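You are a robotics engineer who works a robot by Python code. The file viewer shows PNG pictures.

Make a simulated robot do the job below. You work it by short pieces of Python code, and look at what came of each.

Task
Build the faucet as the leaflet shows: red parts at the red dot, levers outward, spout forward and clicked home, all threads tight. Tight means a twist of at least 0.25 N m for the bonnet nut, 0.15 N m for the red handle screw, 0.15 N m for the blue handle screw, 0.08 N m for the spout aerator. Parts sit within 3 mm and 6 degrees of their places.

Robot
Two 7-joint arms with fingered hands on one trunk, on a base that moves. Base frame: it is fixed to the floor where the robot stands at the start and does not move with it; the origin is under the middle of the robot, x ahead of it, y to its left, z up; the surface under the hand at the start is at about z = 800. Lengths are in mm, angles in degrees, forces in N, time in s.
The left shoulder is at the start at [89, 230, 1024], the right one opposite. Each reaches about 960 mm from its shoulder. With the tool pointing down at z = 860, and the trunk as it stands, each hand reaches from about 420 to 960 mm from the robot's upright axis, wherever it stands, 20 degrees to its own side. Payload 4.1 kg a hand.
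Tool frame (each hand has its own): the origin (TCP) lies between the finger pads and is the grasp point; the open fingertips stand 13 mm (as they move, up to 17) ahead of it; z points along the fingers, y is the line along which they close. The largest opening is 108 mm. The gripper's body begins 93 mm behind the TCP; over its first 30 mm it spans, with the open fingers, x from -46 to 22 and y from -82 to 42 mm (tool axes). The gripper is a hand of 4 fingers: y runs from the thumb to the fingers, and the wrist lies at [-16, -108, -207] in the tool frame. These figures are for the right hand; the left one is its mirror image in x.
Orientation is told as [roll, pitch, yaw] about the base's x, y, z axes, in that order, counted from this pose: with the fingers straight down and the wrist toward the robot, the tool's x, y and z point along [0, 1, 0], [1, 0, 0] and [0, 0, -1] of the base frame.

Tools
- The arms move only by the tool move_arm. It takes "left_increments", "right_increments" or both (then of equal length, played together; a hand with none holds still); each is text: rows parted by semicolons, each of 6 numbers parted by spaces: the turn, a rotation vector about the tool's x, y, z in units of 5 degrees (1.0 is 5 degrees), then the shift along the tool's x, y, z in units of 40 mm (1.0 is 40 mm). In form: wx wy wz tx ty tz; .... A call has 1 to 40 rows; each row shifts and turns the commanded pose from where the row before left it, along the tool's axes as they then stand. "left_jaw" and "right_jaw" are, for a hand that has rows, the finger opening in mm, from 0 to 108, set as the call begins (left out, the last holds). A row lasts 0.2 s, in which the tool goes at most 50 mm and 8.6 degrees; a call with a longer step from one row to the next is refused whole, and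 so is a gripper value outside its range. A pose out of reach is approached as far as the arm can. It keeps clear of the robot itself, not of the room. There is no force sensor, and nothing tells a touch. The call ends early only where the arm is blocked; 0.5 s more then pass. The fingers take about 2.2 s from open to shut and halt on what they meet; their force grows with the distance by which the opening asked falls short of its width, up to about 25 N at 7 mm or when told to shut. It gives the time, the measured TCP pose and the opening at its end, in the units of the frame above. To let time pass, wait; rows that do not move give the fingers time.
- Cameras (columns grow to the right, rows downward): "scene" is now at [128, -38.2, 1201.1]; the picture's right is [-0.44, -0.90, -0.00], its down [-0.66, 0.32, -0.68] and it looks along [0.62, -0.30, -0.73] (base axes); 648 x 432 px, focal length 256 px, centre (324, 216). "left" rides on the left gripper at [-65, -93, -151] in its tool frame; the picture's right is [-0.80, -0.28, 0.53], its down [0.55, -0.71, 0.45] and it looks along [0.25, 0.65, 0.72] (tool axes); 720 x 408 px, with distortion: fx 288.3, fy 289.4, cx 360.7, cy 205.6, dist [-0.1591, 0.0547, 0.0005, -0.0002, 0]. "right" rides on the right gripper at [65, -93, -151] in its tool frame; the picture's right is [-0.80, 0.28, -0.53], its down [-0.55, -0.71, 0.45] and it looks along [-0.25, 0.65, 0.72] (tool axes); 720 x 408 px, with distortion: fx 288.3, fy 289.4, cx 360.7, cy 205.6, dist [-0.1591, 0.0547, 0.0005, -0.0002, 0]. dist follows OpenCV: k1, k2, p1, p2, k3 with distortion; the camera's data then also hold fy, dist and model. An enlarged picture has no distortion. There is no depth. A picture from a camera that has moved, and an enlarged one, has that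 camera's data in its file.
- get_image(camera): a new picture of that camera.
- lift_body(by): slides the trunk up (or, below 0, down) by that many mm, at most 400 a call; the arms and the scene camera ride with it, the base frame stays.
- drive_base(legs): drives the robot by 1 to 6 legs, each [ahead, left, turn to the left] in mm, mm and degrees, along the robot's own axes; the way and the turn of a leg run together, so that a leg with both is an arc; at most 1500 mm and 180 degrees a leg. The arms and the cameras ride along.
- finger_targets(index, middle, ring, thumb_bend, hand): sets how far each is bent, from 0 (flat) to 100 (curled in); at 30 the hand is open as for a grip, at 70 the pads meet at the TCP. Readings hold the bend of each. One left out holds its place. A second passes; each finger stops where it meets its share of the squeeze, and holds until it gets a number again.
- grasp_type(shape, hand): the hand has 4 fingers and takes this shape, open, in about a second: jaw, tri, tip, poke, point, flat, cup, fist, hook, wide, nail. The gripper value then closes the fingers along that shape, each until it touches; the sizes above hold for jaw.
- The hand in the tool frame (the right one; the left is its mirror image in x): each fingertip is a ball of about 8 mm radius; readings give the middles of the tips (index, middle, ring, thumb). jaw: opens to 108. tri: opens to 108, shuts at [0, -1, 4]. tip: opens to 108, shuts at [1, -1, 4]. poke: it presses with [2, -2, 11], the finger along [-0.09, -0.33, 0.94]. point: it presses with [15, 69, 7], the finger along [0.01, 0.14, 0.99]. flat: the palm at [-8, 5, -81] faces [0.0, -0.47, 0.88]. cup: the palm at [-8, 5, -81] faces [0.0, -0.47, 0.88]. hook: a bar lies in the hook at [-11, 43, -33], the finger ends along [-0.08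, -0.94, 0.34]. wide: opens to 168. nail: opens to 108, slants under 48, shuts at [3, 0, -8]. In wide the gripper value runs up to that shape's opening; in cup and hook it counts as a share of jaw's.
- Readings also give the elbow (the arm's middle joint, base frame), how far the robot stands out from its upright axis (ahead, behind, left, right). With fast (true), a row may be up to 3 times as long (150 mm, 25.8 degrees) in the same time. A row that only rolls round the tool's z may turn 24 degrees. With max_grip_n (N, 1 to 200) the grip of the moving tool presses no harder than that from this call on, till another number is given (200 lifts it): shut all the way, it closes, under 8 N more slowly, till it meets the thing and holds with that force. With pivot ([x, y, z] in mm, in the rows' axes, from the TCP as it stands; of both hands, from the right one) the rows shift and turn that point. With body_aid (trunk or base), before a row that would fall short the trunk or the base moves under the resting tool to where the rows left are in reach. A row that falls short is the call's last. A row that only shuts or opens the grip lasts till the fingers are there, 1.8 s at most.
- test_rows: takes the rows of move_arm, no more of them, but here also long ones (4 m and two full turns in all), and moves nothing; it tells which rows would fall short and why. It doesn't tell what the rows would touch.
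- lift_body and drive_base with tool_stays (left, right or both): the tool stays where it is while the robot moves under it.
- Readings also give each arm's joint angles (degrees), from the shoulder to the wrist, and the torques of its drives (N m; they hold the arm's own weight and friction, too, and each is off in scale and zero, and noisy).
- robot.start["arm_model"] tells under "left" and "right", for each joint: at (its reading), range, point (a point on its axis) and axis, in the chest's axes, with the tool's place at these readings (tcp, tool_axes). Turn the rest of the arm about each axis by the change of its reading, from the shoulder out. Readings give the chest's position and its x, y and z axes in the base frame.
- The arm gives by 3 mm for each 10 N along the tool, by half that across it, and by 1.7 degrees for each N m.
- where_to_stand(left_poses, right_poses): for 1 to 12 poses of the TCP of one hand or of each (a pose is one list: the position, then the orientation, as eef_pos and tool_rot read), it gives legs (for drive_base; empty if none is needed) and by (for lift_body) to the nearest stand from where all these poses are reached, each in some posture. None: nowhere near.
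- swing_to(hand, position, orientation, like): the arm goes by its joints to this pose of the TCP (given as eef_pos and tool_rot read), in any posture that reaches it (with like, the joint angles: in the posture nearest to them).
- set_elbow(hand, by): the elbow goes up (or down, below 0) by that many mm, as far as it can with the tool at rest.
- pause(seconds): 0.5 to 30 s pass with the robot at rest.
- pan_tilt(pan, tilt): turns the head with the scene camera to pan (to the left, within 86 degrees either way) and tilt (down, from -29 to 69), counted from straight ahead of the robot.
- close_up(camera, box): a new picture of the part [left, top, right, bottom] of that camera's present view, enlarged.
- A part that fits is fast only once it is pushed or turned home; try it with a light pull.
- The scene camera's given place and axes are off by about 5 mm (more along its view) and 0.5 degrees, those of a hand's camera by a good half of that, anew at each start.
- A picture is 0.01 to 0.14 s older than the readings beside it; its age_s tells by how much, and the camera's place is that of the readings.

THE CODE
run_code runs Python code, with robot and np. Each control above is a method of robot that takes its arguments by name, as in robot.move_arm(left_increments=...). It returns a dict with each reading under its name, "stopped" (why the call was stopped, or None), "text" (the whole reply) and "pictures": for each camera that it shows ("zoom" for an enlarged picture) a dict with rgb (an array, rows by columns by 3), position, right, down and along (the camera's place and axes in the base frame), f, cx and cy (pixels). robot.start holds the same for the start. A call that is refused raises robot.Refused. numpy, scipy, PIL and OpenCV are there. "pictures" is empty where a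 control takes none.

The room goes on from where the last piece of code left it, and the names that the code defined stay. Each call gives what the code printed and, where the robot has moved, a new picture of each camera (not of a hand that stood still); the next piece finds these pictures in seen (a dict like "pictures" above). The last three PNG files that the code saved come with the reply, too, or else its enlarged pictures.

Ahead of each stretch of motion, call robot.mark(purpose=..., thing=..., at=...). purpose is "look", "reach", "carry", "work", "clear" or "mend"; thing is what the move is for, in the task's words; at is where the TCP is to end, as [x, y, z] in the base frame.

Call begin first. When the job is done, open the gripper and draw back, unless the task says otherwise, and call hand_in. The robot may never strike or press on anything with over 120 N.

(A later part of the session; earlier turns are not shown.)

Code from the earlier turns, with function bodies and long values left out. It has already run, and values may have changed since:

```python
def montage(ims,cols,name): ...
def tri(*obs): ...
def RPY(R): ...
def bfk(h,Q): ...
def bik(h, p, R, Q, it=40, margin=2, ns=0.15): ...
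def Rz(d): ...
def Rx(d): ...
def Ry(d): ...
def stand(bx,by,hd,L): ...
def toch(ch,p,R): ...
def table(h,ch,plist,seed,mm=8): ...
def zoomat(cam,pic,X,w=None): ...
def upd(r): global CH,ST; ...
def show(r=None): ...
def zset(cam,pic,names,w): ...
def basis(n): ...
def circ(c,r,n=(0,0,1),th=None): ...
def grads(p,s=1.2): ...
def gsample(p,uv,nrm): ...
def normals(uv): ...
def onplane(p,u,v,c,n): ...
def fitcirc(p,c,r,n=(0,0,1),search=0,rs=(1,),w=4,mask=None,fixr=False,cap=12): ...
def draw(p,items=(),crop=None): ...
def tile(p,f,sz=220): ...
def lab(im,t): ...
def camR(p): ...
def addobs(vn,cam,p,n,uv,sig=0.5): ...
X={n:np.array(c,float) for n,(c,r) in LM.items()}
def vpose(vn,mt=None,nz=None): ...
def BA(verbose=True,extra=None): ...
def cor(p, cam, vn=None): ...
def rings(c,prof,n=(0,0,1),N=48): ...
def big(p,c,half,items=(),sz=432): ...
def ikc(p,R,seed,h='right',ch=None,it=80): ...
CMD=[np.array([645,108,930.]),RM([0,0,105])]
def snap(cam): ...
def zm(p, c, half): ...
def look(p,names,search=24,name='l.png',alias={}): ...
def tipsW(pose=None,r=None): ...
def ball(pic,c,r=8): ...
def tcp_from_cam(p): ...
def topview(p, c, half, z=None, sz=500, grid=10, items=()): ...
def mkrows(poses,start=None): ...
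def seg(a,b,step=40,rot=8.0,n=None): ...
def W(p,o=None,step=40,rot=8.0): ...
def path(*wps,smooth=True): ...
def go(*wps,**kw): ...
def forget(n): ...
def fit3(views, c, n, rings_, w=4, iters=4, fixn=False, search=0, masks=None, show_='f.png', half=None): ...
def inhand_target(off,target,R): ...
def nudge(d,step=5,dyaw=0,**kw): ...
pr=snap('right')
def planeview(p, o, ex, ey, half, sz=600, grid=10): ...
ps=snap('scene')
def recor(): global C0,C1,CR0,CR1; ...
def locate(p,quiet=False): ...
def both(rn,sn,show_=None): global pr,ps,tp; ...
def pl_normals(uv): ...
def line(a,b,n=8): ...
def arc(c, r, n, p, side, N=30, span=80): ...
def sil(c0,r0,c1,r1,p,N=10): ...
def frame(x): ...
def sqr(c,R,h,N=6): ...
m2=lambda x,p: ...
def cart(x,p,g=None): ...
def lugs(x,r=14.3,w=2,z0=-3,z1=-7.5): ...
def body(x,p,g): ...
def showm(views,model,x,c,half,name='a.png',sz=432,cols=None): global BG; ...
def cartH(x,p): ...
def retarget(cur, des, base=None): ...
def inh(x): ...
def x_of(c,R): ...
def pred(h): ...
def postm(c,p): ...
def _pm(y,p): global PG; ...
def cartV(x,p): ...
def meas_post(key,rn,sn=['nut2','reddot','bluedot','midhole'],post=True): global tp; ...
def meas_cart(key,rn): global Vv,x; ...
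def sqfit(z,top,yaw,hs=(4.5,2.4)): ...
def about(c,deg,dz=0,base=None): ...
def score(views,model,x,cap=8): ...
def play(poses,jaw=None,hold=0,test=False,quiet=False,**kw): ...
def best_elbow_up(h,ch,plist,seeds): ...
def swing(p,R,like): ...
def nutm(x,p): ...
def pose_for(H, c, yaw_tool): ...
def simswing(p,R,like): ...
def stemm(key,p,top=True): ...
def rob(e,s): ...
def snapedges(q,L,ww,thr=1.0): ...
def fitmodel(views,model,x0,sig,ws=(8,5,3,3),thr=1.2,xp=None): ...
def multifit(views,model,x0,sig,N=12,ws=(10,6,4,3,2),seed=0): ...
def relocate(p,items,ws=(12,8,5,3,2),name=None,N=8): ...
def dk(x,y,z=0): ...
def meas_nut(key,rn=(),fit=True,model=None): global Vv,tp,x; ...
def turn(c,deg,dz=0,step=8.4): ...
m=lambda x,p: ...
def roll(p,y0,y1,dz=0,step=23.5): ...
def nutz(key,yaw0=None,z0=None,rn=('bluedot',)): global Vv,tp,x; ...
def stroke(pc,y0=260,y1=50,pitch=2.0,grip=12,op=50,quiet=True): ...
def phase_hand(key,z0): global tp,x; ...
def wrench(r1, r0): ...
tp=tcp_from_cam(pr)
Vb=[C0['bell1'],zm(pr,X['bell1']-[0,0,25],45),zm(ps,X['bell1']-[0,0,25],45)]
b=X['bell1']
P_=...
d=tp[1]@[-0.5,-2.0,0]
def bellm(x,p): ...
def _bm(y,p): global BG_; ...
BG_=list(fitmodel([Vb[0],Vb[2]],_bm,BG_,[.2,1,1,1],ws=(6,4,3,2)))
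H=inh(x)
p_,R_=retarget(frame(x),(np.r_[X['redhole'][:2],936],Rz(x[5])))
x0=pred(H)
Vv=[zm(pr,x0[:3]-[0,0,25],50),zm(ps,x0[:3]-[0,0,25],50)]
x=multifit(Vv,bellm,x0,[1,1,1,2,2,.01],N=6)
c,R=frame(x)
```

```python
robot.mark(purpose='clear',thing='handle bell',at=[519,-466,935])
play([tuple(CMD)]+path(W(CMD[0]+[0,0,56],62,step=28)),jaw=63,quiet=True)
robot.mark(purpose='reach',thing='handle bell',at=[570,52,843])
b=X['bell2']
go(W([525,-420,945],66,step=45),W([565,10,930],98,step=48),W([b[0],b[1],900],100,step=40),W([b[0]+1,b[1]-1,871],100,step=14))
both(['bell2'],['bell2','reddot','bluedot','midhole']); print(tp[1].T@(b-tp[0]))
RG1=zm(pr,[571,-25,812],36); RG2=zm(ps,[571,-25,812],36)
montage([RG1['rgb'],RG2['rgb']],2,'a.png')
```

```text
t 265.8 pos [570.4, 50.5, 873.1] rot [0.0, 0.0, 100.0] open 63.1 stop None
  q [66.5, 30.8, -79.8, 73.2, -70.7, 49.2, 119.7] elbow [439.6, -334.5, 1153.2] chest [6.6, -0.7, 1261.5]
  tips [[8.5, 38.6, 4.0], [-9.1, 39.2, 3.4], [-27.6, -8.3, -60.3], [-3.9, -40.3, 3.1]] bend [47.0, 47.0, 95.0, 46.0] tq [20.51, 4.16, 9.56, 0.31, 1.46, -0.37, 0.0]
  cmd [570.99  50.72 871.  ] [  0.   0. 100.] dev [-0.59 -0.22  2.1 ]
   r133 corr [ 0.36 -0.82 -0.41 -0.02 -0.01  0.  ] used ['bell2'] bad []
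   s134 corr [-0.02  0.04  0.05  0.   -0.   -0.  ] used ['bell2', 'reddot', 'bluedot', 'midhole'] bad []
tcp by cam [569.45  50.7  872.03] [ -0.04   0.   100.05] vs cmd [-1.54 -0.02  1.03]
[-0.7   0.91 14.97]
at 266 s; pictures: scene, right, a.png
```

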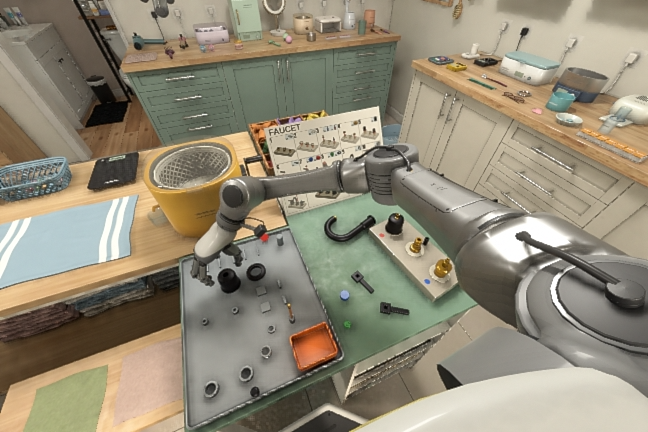

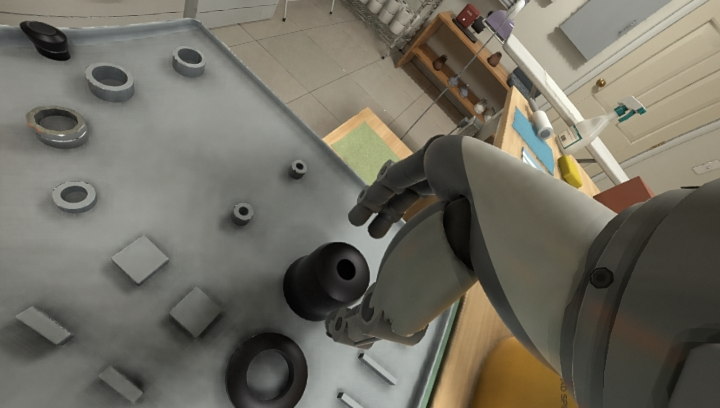

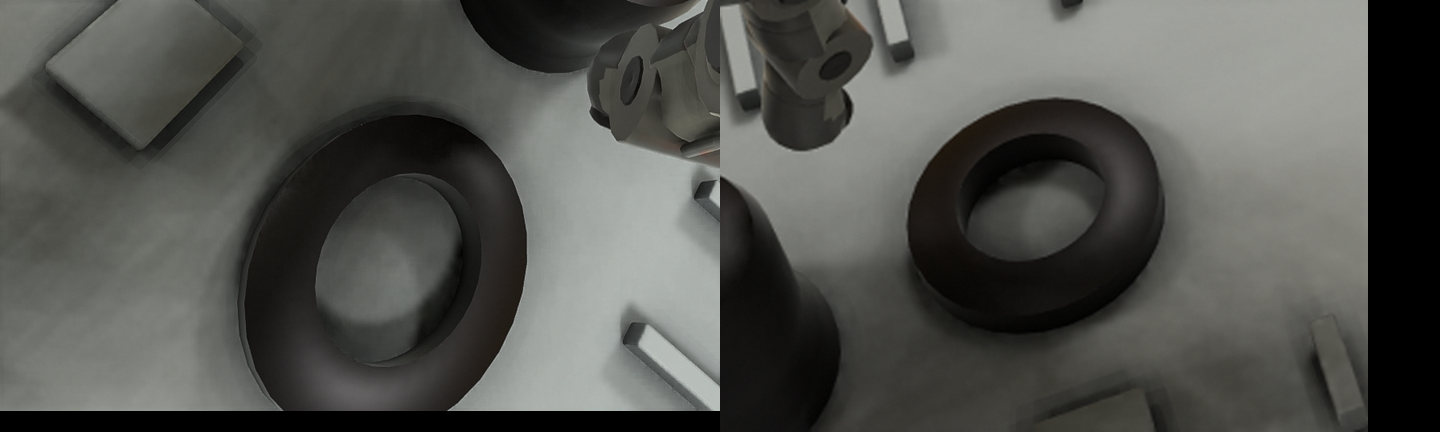

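```python
d=tp[1]@[-0.5,0.6,0]; nudge([d[0],d[1],842.6-tp[0][2]],step=10.5,quiet=True)
play([],jaw=0,hold=1,max_grip_n=10,quiet=True)
forget('bell2')
robot.mark(purpose='carry',thing='handle bell',at=[330,-485,876])
H=(np.array([-0.5,0.8,-14.]),np.diag([1,-1,-1.]))
p_,R_=pose_for(H,X['bluehole']+[0,0.3,34.3+54-6],68)
go(W(CMD[0]+[0,0,16],step=8),W(CMD[0]+[-2,-8,70],100,step=30),W([545,-20,960],97,step=45),W(p_+[15,35,28],72,step=48),W(p_+[0,0,18],68,step=36),W(p_,68,step=9))
both(['bluedot'],['reddot','bluedot','midhole'])
x0=pred(H); Vv=[zm(pr,x0[:3]-[0,0,25],50),zm(ps,x0[:3]-[0,0,25],50)]
x=multifit(Vv,bellm,x0,[1,1,1,2,2,.01],N=10); showm(Vv,bellm,x,x[:3]-[0,0,32],55,sz=600)
c,R=frame(x); print(inh(x)[0],'top',c-X['bluehole'],'bottom',c-54*R[:,2]-X['bluehole'])
```

```text
t 273.2 pos [331.2, -485.5, 936.0] rot [0.2, -0.1, 68.0] open 40.1 stop None
  q [22.2, 114.5, -79.3, 114.4, -11.8, 34.3, 54.1] elbow [76.5, -599.4, 1395.5] chest [3.9, -2.5, 1262.7]
  tips [[10.0, 27.6, 4.7], [-8.2, 26.6, 4.2], [-26.5, -4.2, -70.6], [-2.0, -29.9, 2.7]] bend [55.0, 56.0, 100.0, 55.0] tq [4.12, 17.77, 6.06, -2.27, 0.62, 0.6, 0.04]
  cmd [ 329.77 -485.48  935.33] [ 0.  0. 68.] dev [ 1.43 -0.02  0.67]
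   r135 corr [-0.55 -0.3  -0.33 -0.01 -0.02  0.  ] used ['bluedot'] bad []
   s136 corr [ 0.05 -0.01 -0.05  0.01 -0.    0.01] used ['reddot', 'bluedot', 'midhole'] bad []
tcp by cam [ 330.72 -486.75  935.45] [ 0.26 -0.11 68.09] vs cmd [ 0.95 -1.27  0.13]
  score 7.18 [ 329.52 -486.41  950.1    -0.07    0.18  158.09]
  score 7.18 [ 329.51 -486.42  950.11   -0.07    0.17  158.09]
[  1.31  -0.1  -14.64] top [-1.01 -1.18 83.07] bottom [-0.95 -1.35 29.07]
at 273 s; pictures: scene, right, a.png
```

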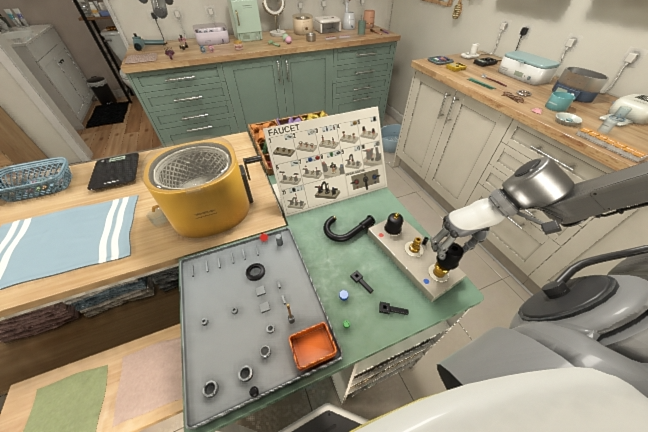

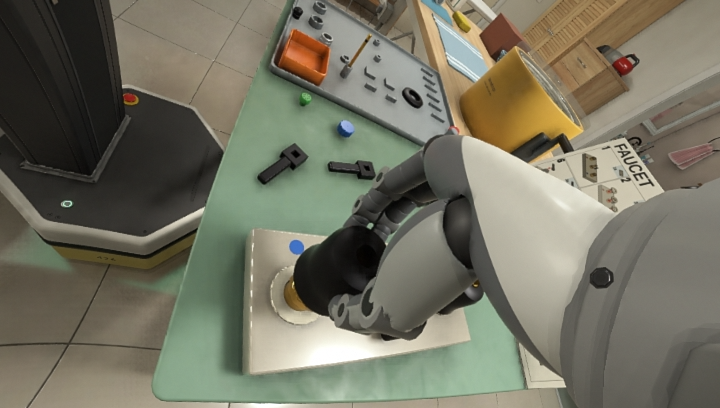

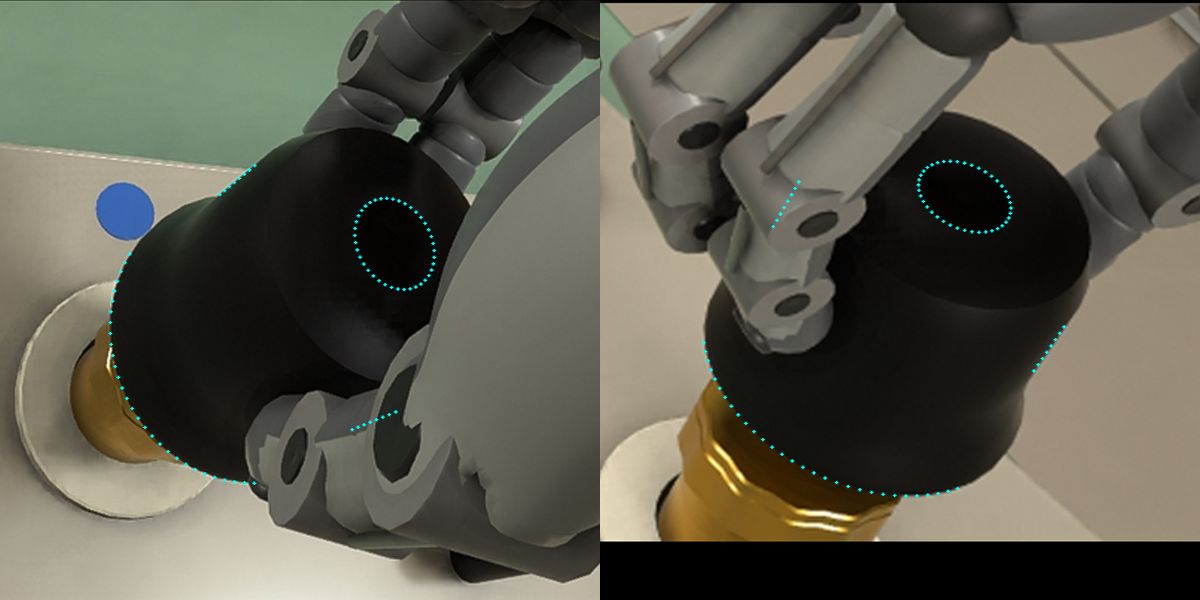

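```python
H=inh(x)
p_,R_=retarget(frame(x),(np.r_[X['bluehole'][:2],936],Rz(x[5])))
go(W(p_,R_,step=7),W(p_+[0,0,-24],step=6),W(p_+[0,0,-48.3],step=4.1))
both(['bluedot'],['reddot','bluedot','midhole'])
x0=pred(H); Vv=[zm(pr,x0[:3]-[0,0,25],50),zm(ps,x0[:3]-[0,0,25],50)]
x=multifit(Vv,bellm,x0,[1,1,1,2,2,.01],N=6); showm(Vv,bellm,x,x[:3]-[0,0,25],50,sz=500)
c,R=frame(x); print(inh(x)[0],'top',c-X['bluehole'],'bottom',c-54*R[:,2]-X['bluehole'])
LV={k:[zm(p,c,48) for p in (pr,ps)] for k,c in dict(l1=[412,-295,806],l2=[305,-318,806]).items()}
montage([v['rgb'] for k in LV for v in LV[k]],2,'b.png')
```

```text
t 276.3 pos [331.5, -486.0, 874.5] rot [0.2, -0.2, 68.0] open 40.6 stop None
  q [19.4, 106.7, -80.4, 110.4, -10.5, 30.1, 49.5] elbow [94.2, -613.8, 1345.5] chest [4.0, -2.2, 1262.8]
  tips [[10.0, 27.6, 4.7], [-8.2, 26.6, 4.2], [-26.5, -4.2, -70.6], [-2.0, -29.9, 2.7]] bend [55.0, 56.0, 100.0, 54.0] tq [2.47, 17.02, 4.03, -1.87, 0.26, 0.58, -0.02]
  cmd [ 330.77 -484.25  872.93] [ 0.13 -0.14 68.  ] dev [ 0.73 -1.75  1.57]
   r137 corr [ 0.13 -0.27 -0.09 -0.01  0.   -0.  ] used ['bluedot'] bad []
   s138 corr [-0.01 -0.   -0.02 -0.    0.    0.  ] used ['reddot', 'bluedot', 'midhole'] bad []
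tcp by cam [ 331.08 -485.85  873.98] [ 0.27 -0.11 68.  ] vs cmd [ 0.31 -1.6   1.05]
  score 6.90 [ 330.18 -485.36  889.42    0.47    0.25  158.  ]
  score 6.87 [ 330.29 -485.43  889.43    0.67    0.13  158.  ]
[  1.1    0.14 -15.43] top [-0.36 -0.13 22.4 ] bottom [ -0.8   -0.37 -31.6 ]
at 276 s; pictures: scene, right, a.png, b.png
```

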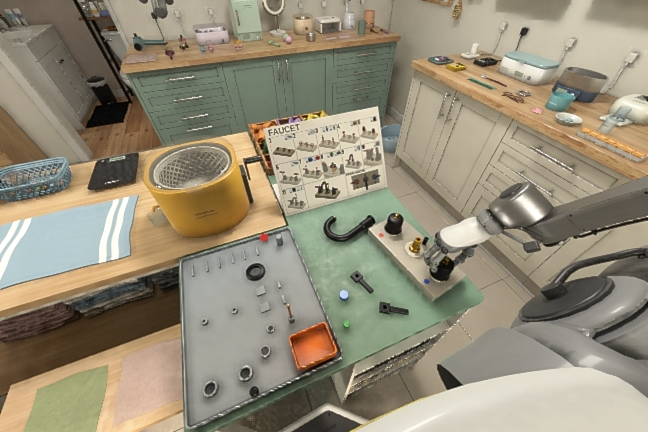

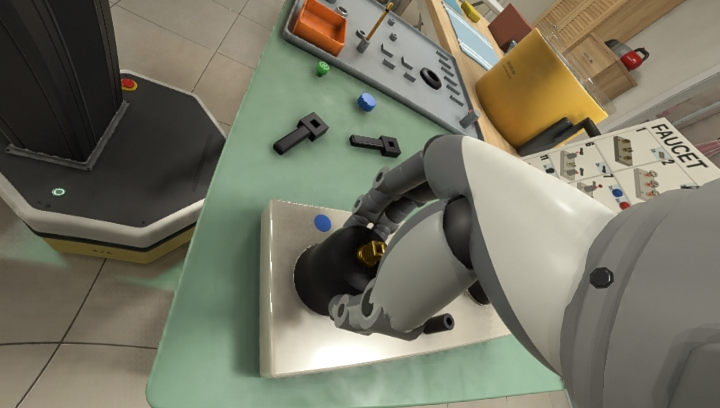

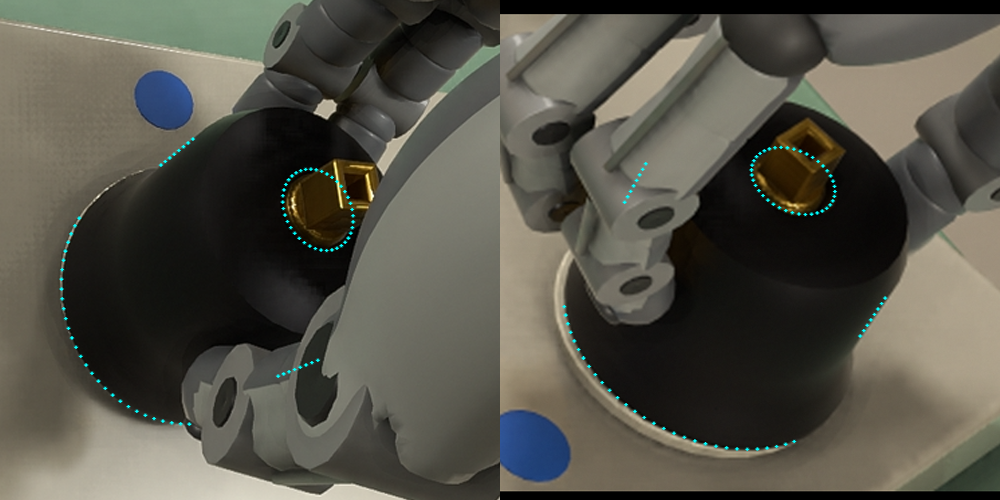

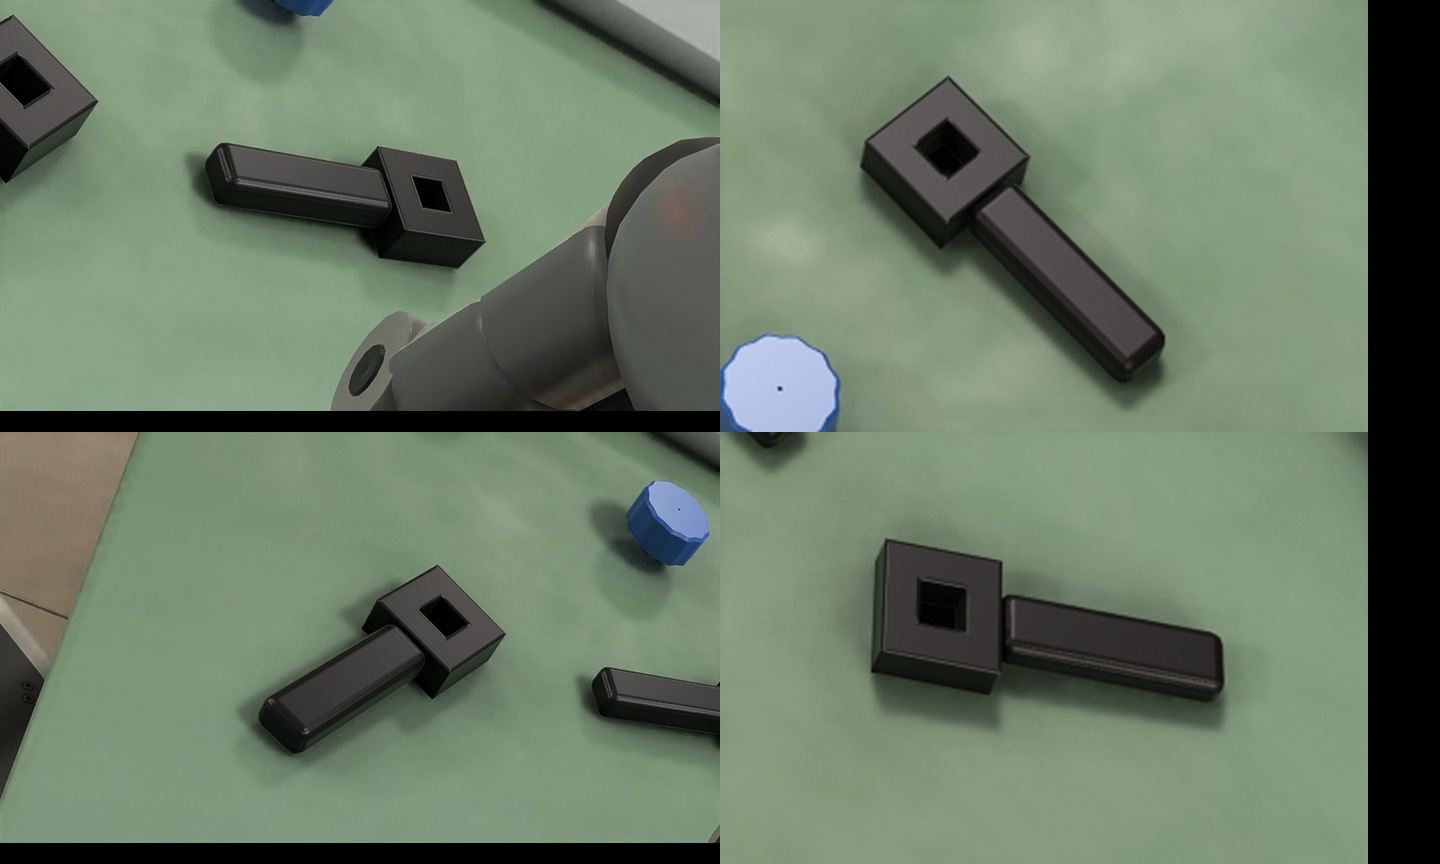

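```python
a,b=LV['l1']; print(tri((a,432,194),(b,948-720,148)),tri((a,457,161),(b,864-720,145)),tri((a,485,241),(b,948-720,77)),tri((a,392,230),(b,1028-720,156)),tri((a,380,147),(b,945-720,222)))
print('tip',tri((a,226,161),(b,1143-720,350)))
a,b=LV['l2']; print(tri((a,446,615-432),(b,942-720,604-432)),'tip',tri((a,285,715-432),(b,1215-720,657-432)))
```

```text
(array([ 433.56, -282.98,  810.26]), [0.23512986855267617, 0.23512986855276727]) (array([ 443.08, -266.87,  810.1 ]), [0.36480676390620476, 0.3648067639062411]) (array([ 449.  , -292.15,  810.65]), [0.16597000402674758, 0.16597000402681272]) (array([ 423.23, -298.09,  808.05]), [1.966029428710807, 1.9660294287107365]) (array([ 418.66, -273.36,  809.49]), [0.0786427114148298, 0.07864271141475852])
tip (array([ 374.97, -296.71,  806.68]), [0.4723668866154889, 0.472366886615362])
(array([ 321.74, -301.69,  810.97]), [0.11714468566581558, 0.11714468566577396]) tip (array([ 286.  , -349.98,  807.08]), [0.728159865664693, 0.7281598656646056])
at 276 s; pictures: none, as the robot has not moved
```

```python
LG=dict(h=12.9,hole=4.9,t=12.,w=6.5,L=60.,za=-2.)
def rectl(c,R,P,N=8): 
    P=[c+R@np.array(q,float) for q in P]; return [line(P[i],P[i+1],N) for i in range(len(P)-1)]
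def lever(x,p,g=None,hub=True):
    g=g or LG; c,R=frame(x); v=R.T@(p['position']-c); L=sqr(c,R,g['hole'],8)
    if hub:
        L+=sqr(c,R,g['h'],10); sy=np.sign(v[1]); L+=rectl(c,R,[(-g['h'],sy*g['h'],-g['t']),(g['h'],sy*g['h'],-g['t'])],10)
    sy=np.sign(v[1]); za=g['za']
    L+=rectl(c,R,[(16,-sy*(g['w']-.4),za-.4),(g['L']-3,-sy*(g['w']-.4),za-.4)],14)+rectl(c,R,[(16,sy*(g['w']-.4),g.get('zb',-9)),(g['L']-3,sy*(g['w']-.4),g.get('zb',-9))],14)
    return L
LG['zb']=-9; kk=list(LG); XL={}
for k,x0 in dict(l1=[433.56,-282.98,810.4,0,0,193.2],l2=[321.74,-301.69,810.4,0,0,233.5]).items():
    m=lambda x,p:lever(x,p,dict(zip(kk,x[6:])))
    xx=fitmodel(LV[k],m,x0+[LG[q] for q in kk],[1,1,1,3,3,3,.5,.5,1,1,.01,2,2],ws=(6,5,4,3,2)); XL[k]=xx
    showm(LV[k],m,xx,frame(xx)[0]+frame(xx)[1]@[22,0,-3],42,k+'.png',sz=600)
```

```text
fit [ 433.85 -282.9   810.02   -1.95   -0.51  193.5    12.9     5.07   11.45    6.88   60.     -1.11   -8.19] inl 212 of 220
fit [ 321.35 -301.89  810.41   -1.7    -1.43  233.34   12.83    4.96   12.04    5.73   60.      1.06  -10.44] inl 206 of 219
at 276 s; pictures: l1.png, l2.png
```

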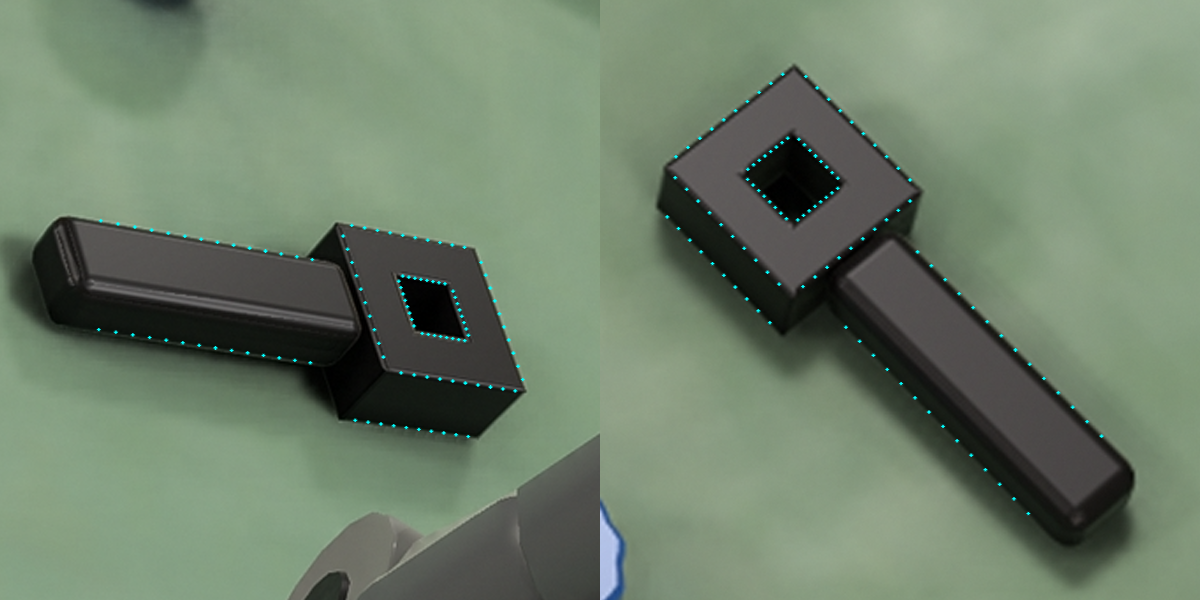

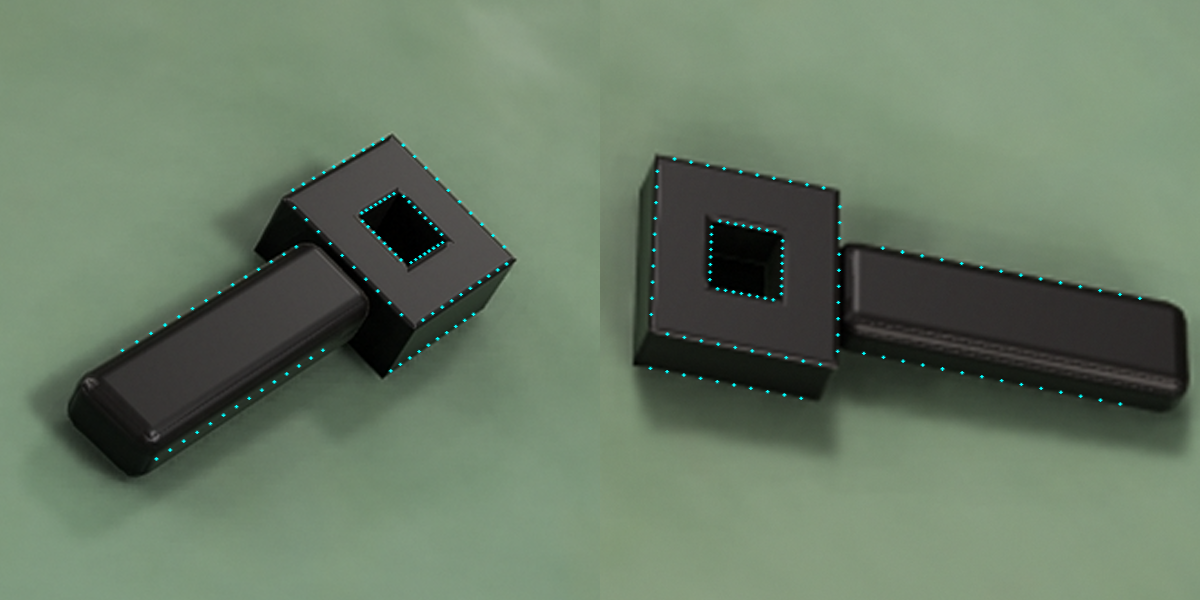

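```python
LG.update(h=12.85,hole=4.95,t=12,w=6.5,za=0,zb=-9.3)
robot.mark(purpose='clear',thing='handle bell',at=[331,-484,930])
play([tuple(CMD)]+path(W(CMD[0]+[0,0,56],68,step=28)),jaw=62,quiet=True)
robot.mark(purpose='reach',thing='lever',at=[433,-283,813])
xl=XL['l1'][:6]; b=xl[:3]+[0.4,0.6,0]
go(W([350,-440,935],75,step=45),W([b[0]-8,b[1]-20,890],100,step=42),W([b[0],b[1],860],103.5,step=30),W([b[0],b[1],832],103.5,step=14),jaw=37)
both(['midhole','bluedot','reddot'],['reddot','bluedot','midhole'])
Vv=[zm(pr,xl[:3],45),zm(ps,xl[:3],45)]
x=fitmodel(Vv,lever,xl,[1,1,.5,1,1,3],ws=(8,5,3,2)); showm(Vv,lever,x,x[:3],45,sz=600); print(inh(x)[0])
```

```text
t 280.9 pos [434.2, -282.2, 833.4] rot [0.1, 0.0, 103.5] open 36.7 stop None
  q [43.1, 73.8, -78.6, 98.6, -59.1, 48.1, 84.8] elbow [253.9, -575.7, 1200.0] chest [5.0, -2.4, 1264.9]
  tips [[9.1, 26.1, 2.8], [-8.7, 26.0, 3.6], [-27.9, -8.0, -59.8], [-2.3, -27.0, 2.5]] bend [56.0, 57.0, 95.0, 56.0] tq [12.84, 11.95, 8.23, 0.45, 1.2, 0.1, 0.04]
  cmd [ 434.25 -282.3   832.  ] [  0.    0.  103.5] dev [-0.05  0.1   1.4 ]
   s140 corr [ 0.01  0.02 -0.02 -0.   -0.01 -0.  ] used ['bluedot', 'midhole'] bad []
tcp by cam [ 432.59 -284.61  831.77] [  0.21  -0.07 103.56] vs cmd [-1.66 -2.31 -0.23]
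fit [ 432.92 -283.32  810.03   -2.99   -0.93  193.59] inl 174 of 194
[-0.7   1.15 21.74]
at 281 s; pictures: scene, right, a.png
```

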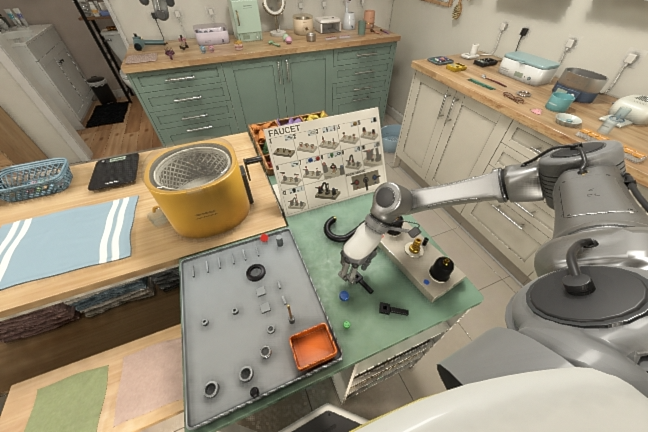

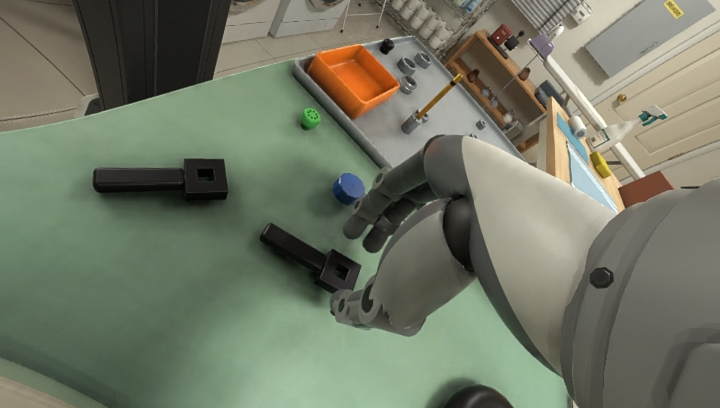

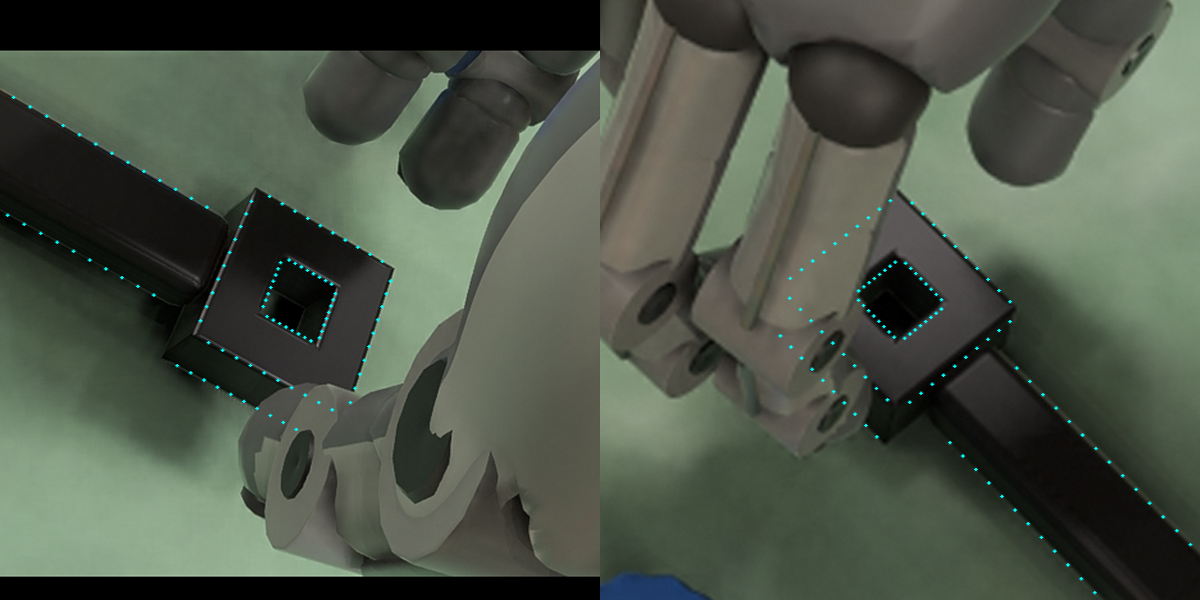

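```python
import inspect
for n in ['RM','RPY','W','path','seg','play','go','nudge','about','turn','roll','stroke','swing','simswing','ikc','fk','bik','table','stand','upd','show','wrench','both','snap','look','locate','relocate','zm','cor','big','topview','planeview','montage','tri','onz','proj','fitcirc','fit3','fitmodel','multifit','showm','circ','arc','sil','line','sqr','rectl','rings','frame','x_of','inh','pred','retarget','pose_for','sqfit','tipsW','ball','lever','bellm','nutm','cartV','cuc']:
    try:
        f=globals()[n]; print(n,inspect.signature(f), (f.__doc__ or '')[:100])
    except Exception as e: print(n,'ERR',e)
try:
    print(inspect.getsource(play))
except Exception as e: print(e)
print(CMD[0],RPY(CMD[1])); print(LG, XL)
print(ST.keys())
a=robot.get_image(camera='scene')['pictures']['scene']; b=robot.get_image(camera='right')['pictures']['right']
from PIL import Image
Image.fromarray(a['rgb']).resize((1296,864),Image.LANCZOS).save('s.png'); Image.fromarray(b['rgb']).resize((1440,816),Image.LANCZOS).save('r.png')
```

```text
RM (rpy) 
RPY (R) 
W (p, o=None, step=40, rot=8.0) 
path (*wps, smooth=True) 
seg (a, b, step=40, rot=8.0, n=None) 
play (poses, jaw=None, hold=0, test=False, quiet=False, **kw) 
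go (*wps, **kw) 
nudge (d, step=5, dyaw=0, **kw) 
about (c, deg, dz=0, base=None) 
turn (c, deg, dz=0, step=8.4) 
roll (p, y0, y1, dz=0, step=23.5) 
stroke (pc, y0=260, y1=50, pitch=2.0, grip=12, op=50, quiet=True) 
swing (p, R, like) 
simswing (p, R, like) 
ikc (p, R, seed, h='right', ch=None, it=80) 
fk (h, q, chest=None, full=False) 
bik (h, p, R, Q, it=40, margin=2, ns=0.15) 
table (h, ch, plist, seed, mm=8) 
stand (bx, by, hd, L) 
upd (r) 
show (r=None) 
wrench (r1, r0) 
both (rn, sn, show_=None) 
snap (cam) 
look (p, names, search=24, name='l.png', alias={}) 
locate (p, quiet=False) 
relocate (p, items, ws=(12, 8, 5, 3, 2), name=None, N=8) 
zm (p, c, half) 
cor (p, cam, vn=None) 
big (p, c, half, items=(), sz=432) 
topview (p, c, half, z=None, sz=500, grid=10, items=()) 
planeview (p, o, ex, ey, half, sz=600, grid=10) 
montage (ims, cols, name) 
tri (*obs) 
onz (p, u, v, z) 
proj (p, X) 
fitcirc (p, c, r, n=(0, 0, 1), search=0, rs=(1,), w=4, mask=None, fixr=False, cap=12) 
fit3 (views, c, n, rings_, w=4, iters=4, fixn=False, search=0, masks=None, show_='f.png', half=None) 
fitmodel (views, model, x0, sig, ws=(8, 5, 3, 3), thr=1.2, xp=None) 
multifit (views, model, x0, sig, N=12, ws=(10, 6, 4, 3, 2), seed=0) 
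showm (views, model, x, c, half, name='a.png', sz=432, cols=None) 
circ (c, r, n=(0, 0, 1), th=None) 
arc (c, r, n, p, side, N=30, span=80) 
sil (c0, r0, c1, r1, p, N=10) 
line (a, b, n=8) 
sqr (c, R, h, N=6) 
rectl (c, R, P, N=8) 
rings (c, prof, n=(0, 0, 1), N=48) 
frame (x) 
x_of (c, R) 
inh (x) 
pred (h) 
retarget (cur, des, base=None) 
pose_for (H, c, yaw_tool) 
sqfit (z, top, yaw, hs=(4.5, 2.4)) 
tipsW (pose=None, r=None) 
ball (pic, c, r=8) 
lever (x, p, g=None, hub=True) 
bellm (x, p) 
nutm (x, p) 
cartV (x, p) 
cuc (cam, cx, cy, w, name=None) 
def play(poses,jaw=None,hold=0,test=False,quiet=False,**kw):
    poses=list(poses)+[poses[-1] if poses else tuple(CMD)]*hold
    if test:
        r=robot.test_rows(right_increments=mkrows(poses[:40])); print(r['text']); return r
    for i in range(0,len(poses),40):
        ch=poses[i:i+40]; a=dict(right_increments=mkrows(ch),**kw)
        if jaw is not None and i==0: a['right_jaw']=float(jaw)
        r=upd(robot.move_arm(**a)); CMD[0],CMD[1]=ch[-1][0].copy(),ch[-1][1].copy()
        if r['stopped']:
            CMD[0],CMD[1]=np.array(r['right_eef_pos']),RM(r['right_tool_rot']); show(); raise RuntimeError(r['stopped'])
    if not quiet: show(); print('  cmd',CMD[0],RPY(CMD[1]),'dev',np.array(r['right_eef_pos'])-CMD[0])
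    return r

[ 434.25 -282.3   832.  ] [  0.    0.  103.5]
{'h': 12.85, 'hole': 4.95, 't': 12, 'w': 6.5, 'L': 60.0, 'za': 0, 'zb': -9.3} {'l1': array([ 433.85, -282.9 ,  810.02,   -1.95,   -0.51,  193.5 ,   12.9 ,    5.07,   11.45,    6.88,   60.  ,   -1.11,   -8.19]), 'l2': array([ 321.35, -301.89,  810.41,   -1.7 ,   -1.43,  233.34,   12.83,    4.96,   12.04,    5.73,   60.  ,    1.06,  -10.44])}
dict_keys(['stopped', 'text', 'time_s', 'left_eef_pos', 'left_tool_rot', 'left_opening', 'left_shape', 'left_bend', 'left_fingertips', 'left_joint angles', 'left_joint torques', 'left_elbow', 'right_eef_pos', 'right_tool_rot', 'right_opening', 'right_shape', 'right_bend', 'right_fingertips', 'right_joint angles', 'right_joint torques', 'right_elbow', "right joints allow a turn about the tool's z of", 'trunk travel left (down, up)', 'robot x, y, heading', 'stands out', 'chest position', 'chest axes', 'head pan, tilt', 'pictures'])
at 281 s; pictures: s.png, r.png
```

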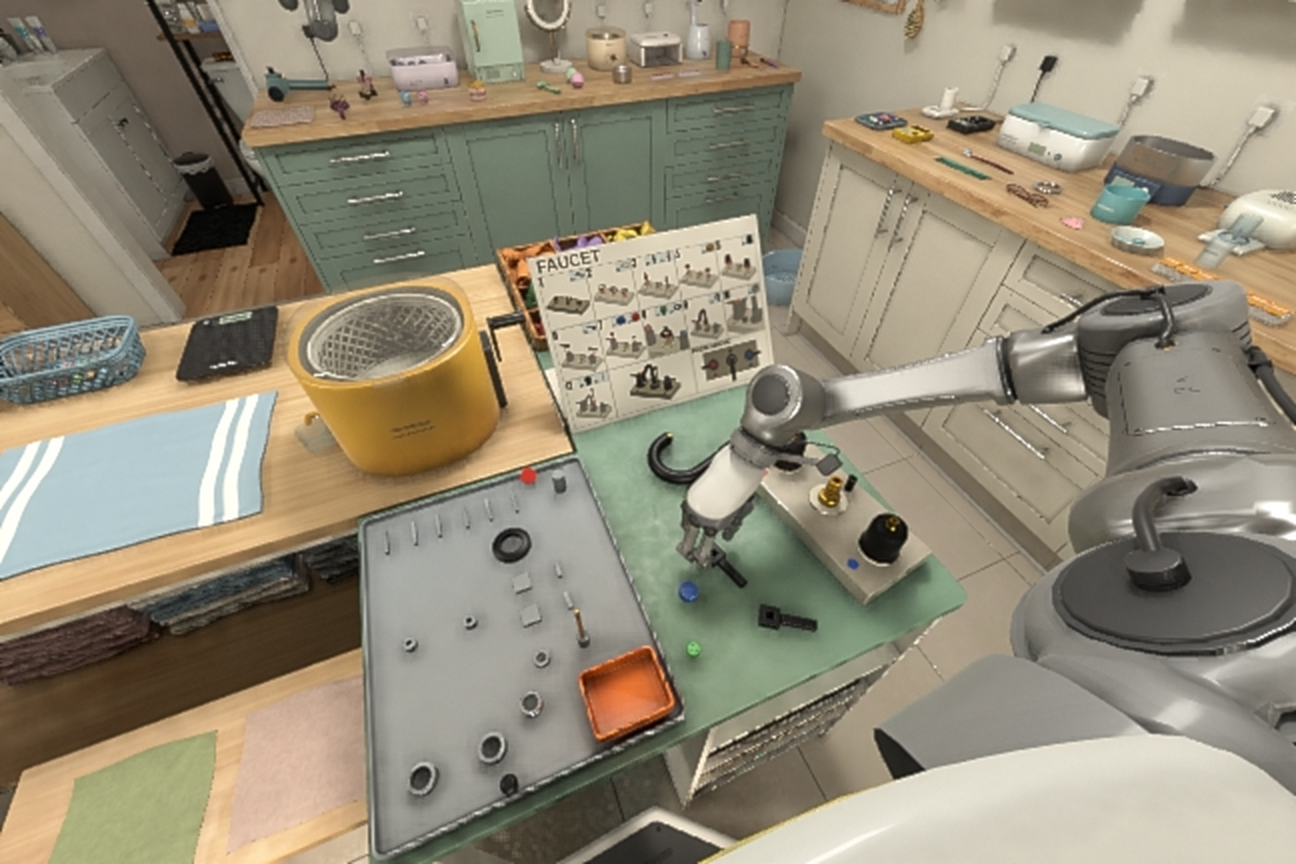

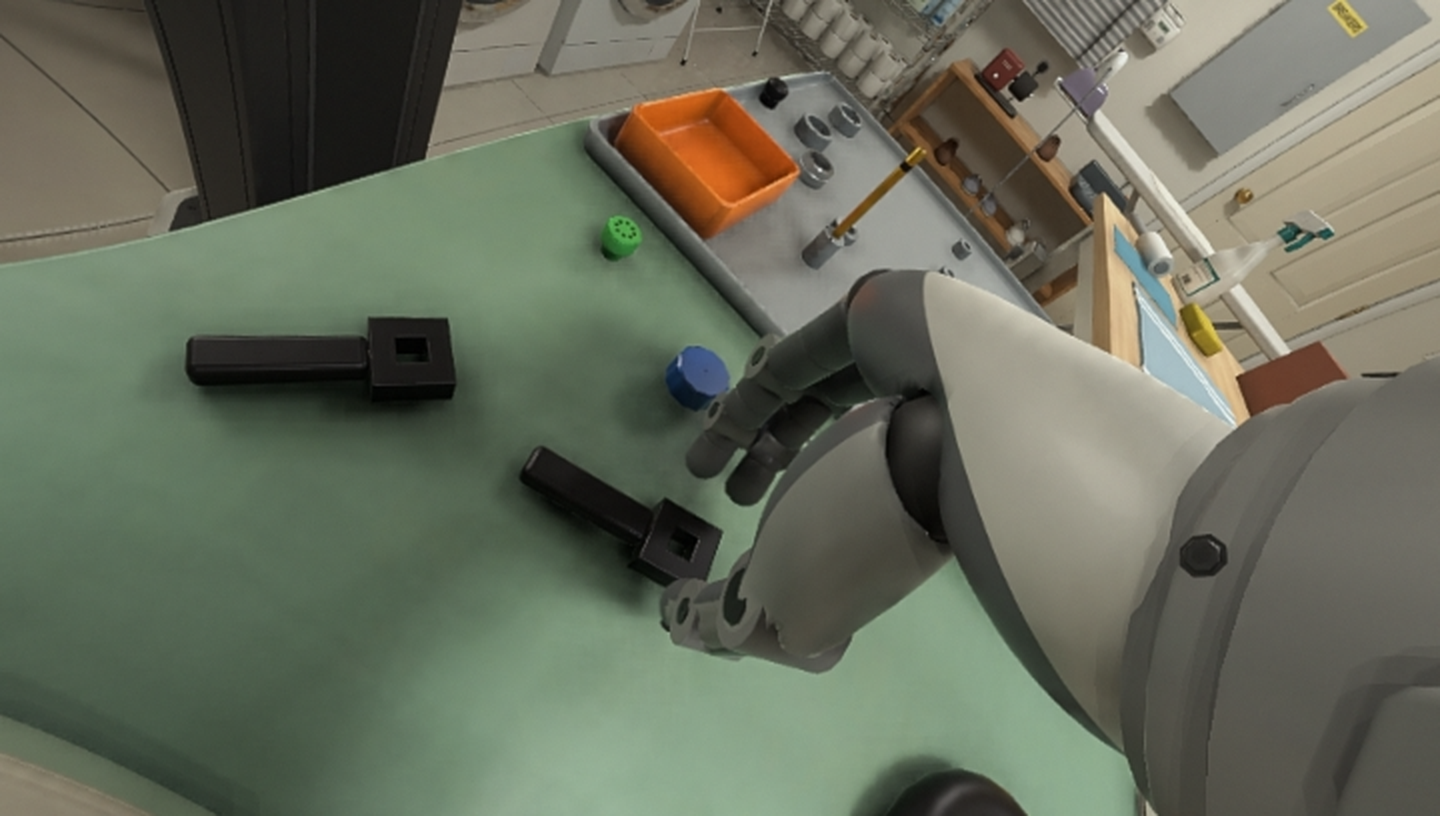

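```python
robot.mark(purpose='reach',thing='lever',at=[434,-282,812])
go(W([434.1,-281.8,812.3],103.5,step=8),quiet=True)
r=play([],jaw=0,hold=1,max_grip_n=12)
pr=snap('right'); ps=snap('scene')
c=XL['l1'][:3]
zr=zm(pr,c,45); zs=zm(ps,c,45)
montage([big(zr,c,40,[np.concatenate(lever(XL['l1'][:6],zr))],600)['img'],big(zs,c,40,[],600)['img']],2,'a.png')
```

```text
t 282.5 pos [435.1, -281.4, 814.0] rot [0.1, 0.0, 103.5] open 23.5 stop None
  q [42.0, 71.9, -78.9, 96.3, -59.2, 47.5, 83.3] elbow [254.0, -571.4, 1188.7] chest [4.8, -2.2, 1264.9]
  tips [[10.4, 19.0, 5.3], [-8.5, 19.0, 5.1], [-27.9, -8.0, -59.8], [-0.7, -22.1, 2.8]] bend [61.0, 62.0, 95.0, 60.0] tq [11.57, 12.04, 7.49, -0.17, 0.89, 0.18, -0.08]
  cmd [ 434.1 -281.8  812.3] [  0.    0.  103.5] dev [1.  0.4 1.7]
at 283 s; pictures: scene, right, a.png
```

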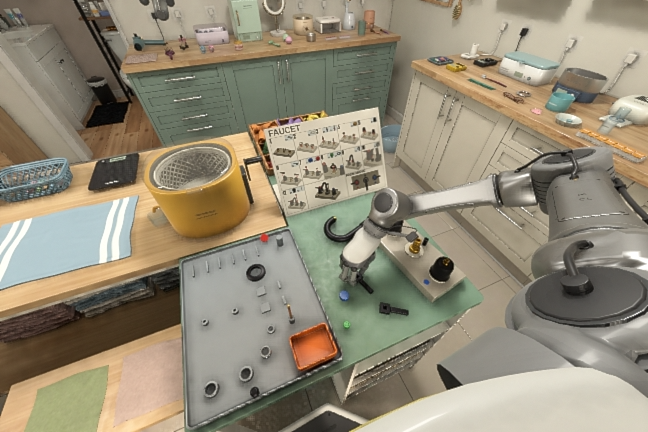

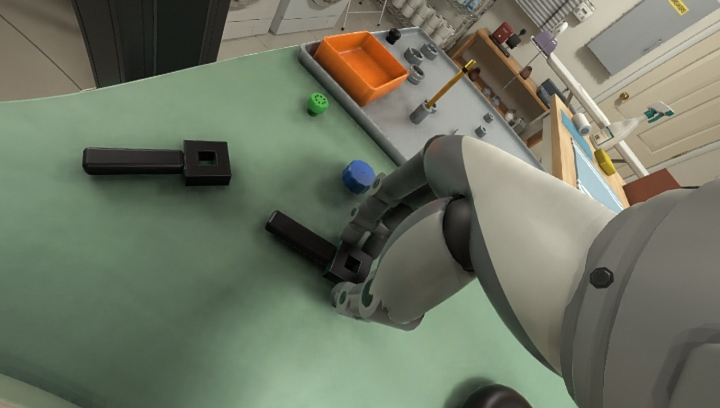

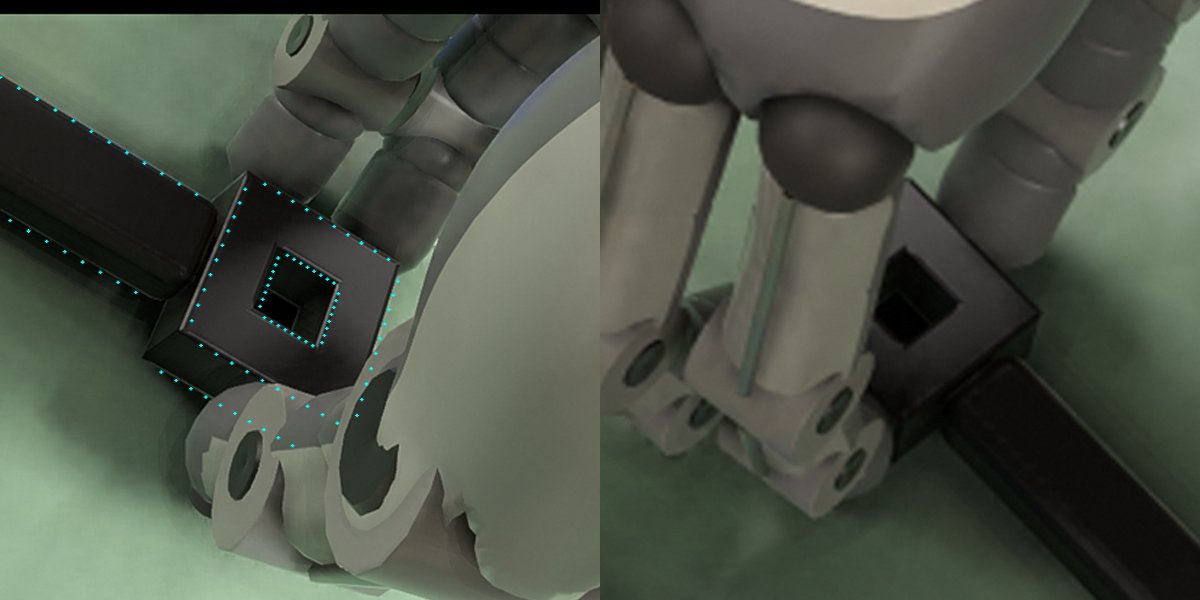

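```python
both([],['bluedot','midhole','guidehole'])
zr=zm(pr,c,45); zs=zm(ps,c,45)
x=multifit([zr],lever,XL['l1'][:6],[1.5,1.5,1.5,3,3,3],N=6)
x2=multifit([zs],lever,XL['l1'][:6],[1,1,.3,1,1,2],N=6)
print('inh',inh(x)[0])
T=tipsW(tp)
print(T)
montage([big(zr,c,40,[np.concatenate(lever(x,zr))]+[ball(zr,t) for t in T[[0,1,3]]],600)['img'],big(zs,c,40,[np.concatenate(lever(x2,zs))]+[ball(zs,t) for t in T[[0,1,3]]],600)['img']],2,'a.png')
```

```text
s144 corr [ 0.03 -0.04  0.01  0.   -0.   -0.01] used ['bluedot', 'midhole', 'guidehole'] bad []
tcp by cam [ 434.11 -282.36  812.87] [  0.12  -0.06 103.58] vs cmd [ 0.01 -0.56  0.57]
  score 7.20 [ 432.82 -282.97  810.39   -4.25   -0.66  192.26]
  score 7.15 [ 432.99 -282.52  809.73   -4.32   -1.22  192.2 ]
  score 6.06 [ 433.97 -283.4   810.01   -2.94    0.55  193.03]
  score 6.04 [ 433.95 -283.41  810.01   -3.03    0.65  193.06]
inh [ 1.4  -0.29  2.48]
[[ 419.53 -266.33  807.61]
 [ 437.9  -261.89  807.77]
 [ 463.25 -283.62  872.6 ]
 [ 439.97 -303.67  810.04]]
at 283 s; pictures: a.png
```

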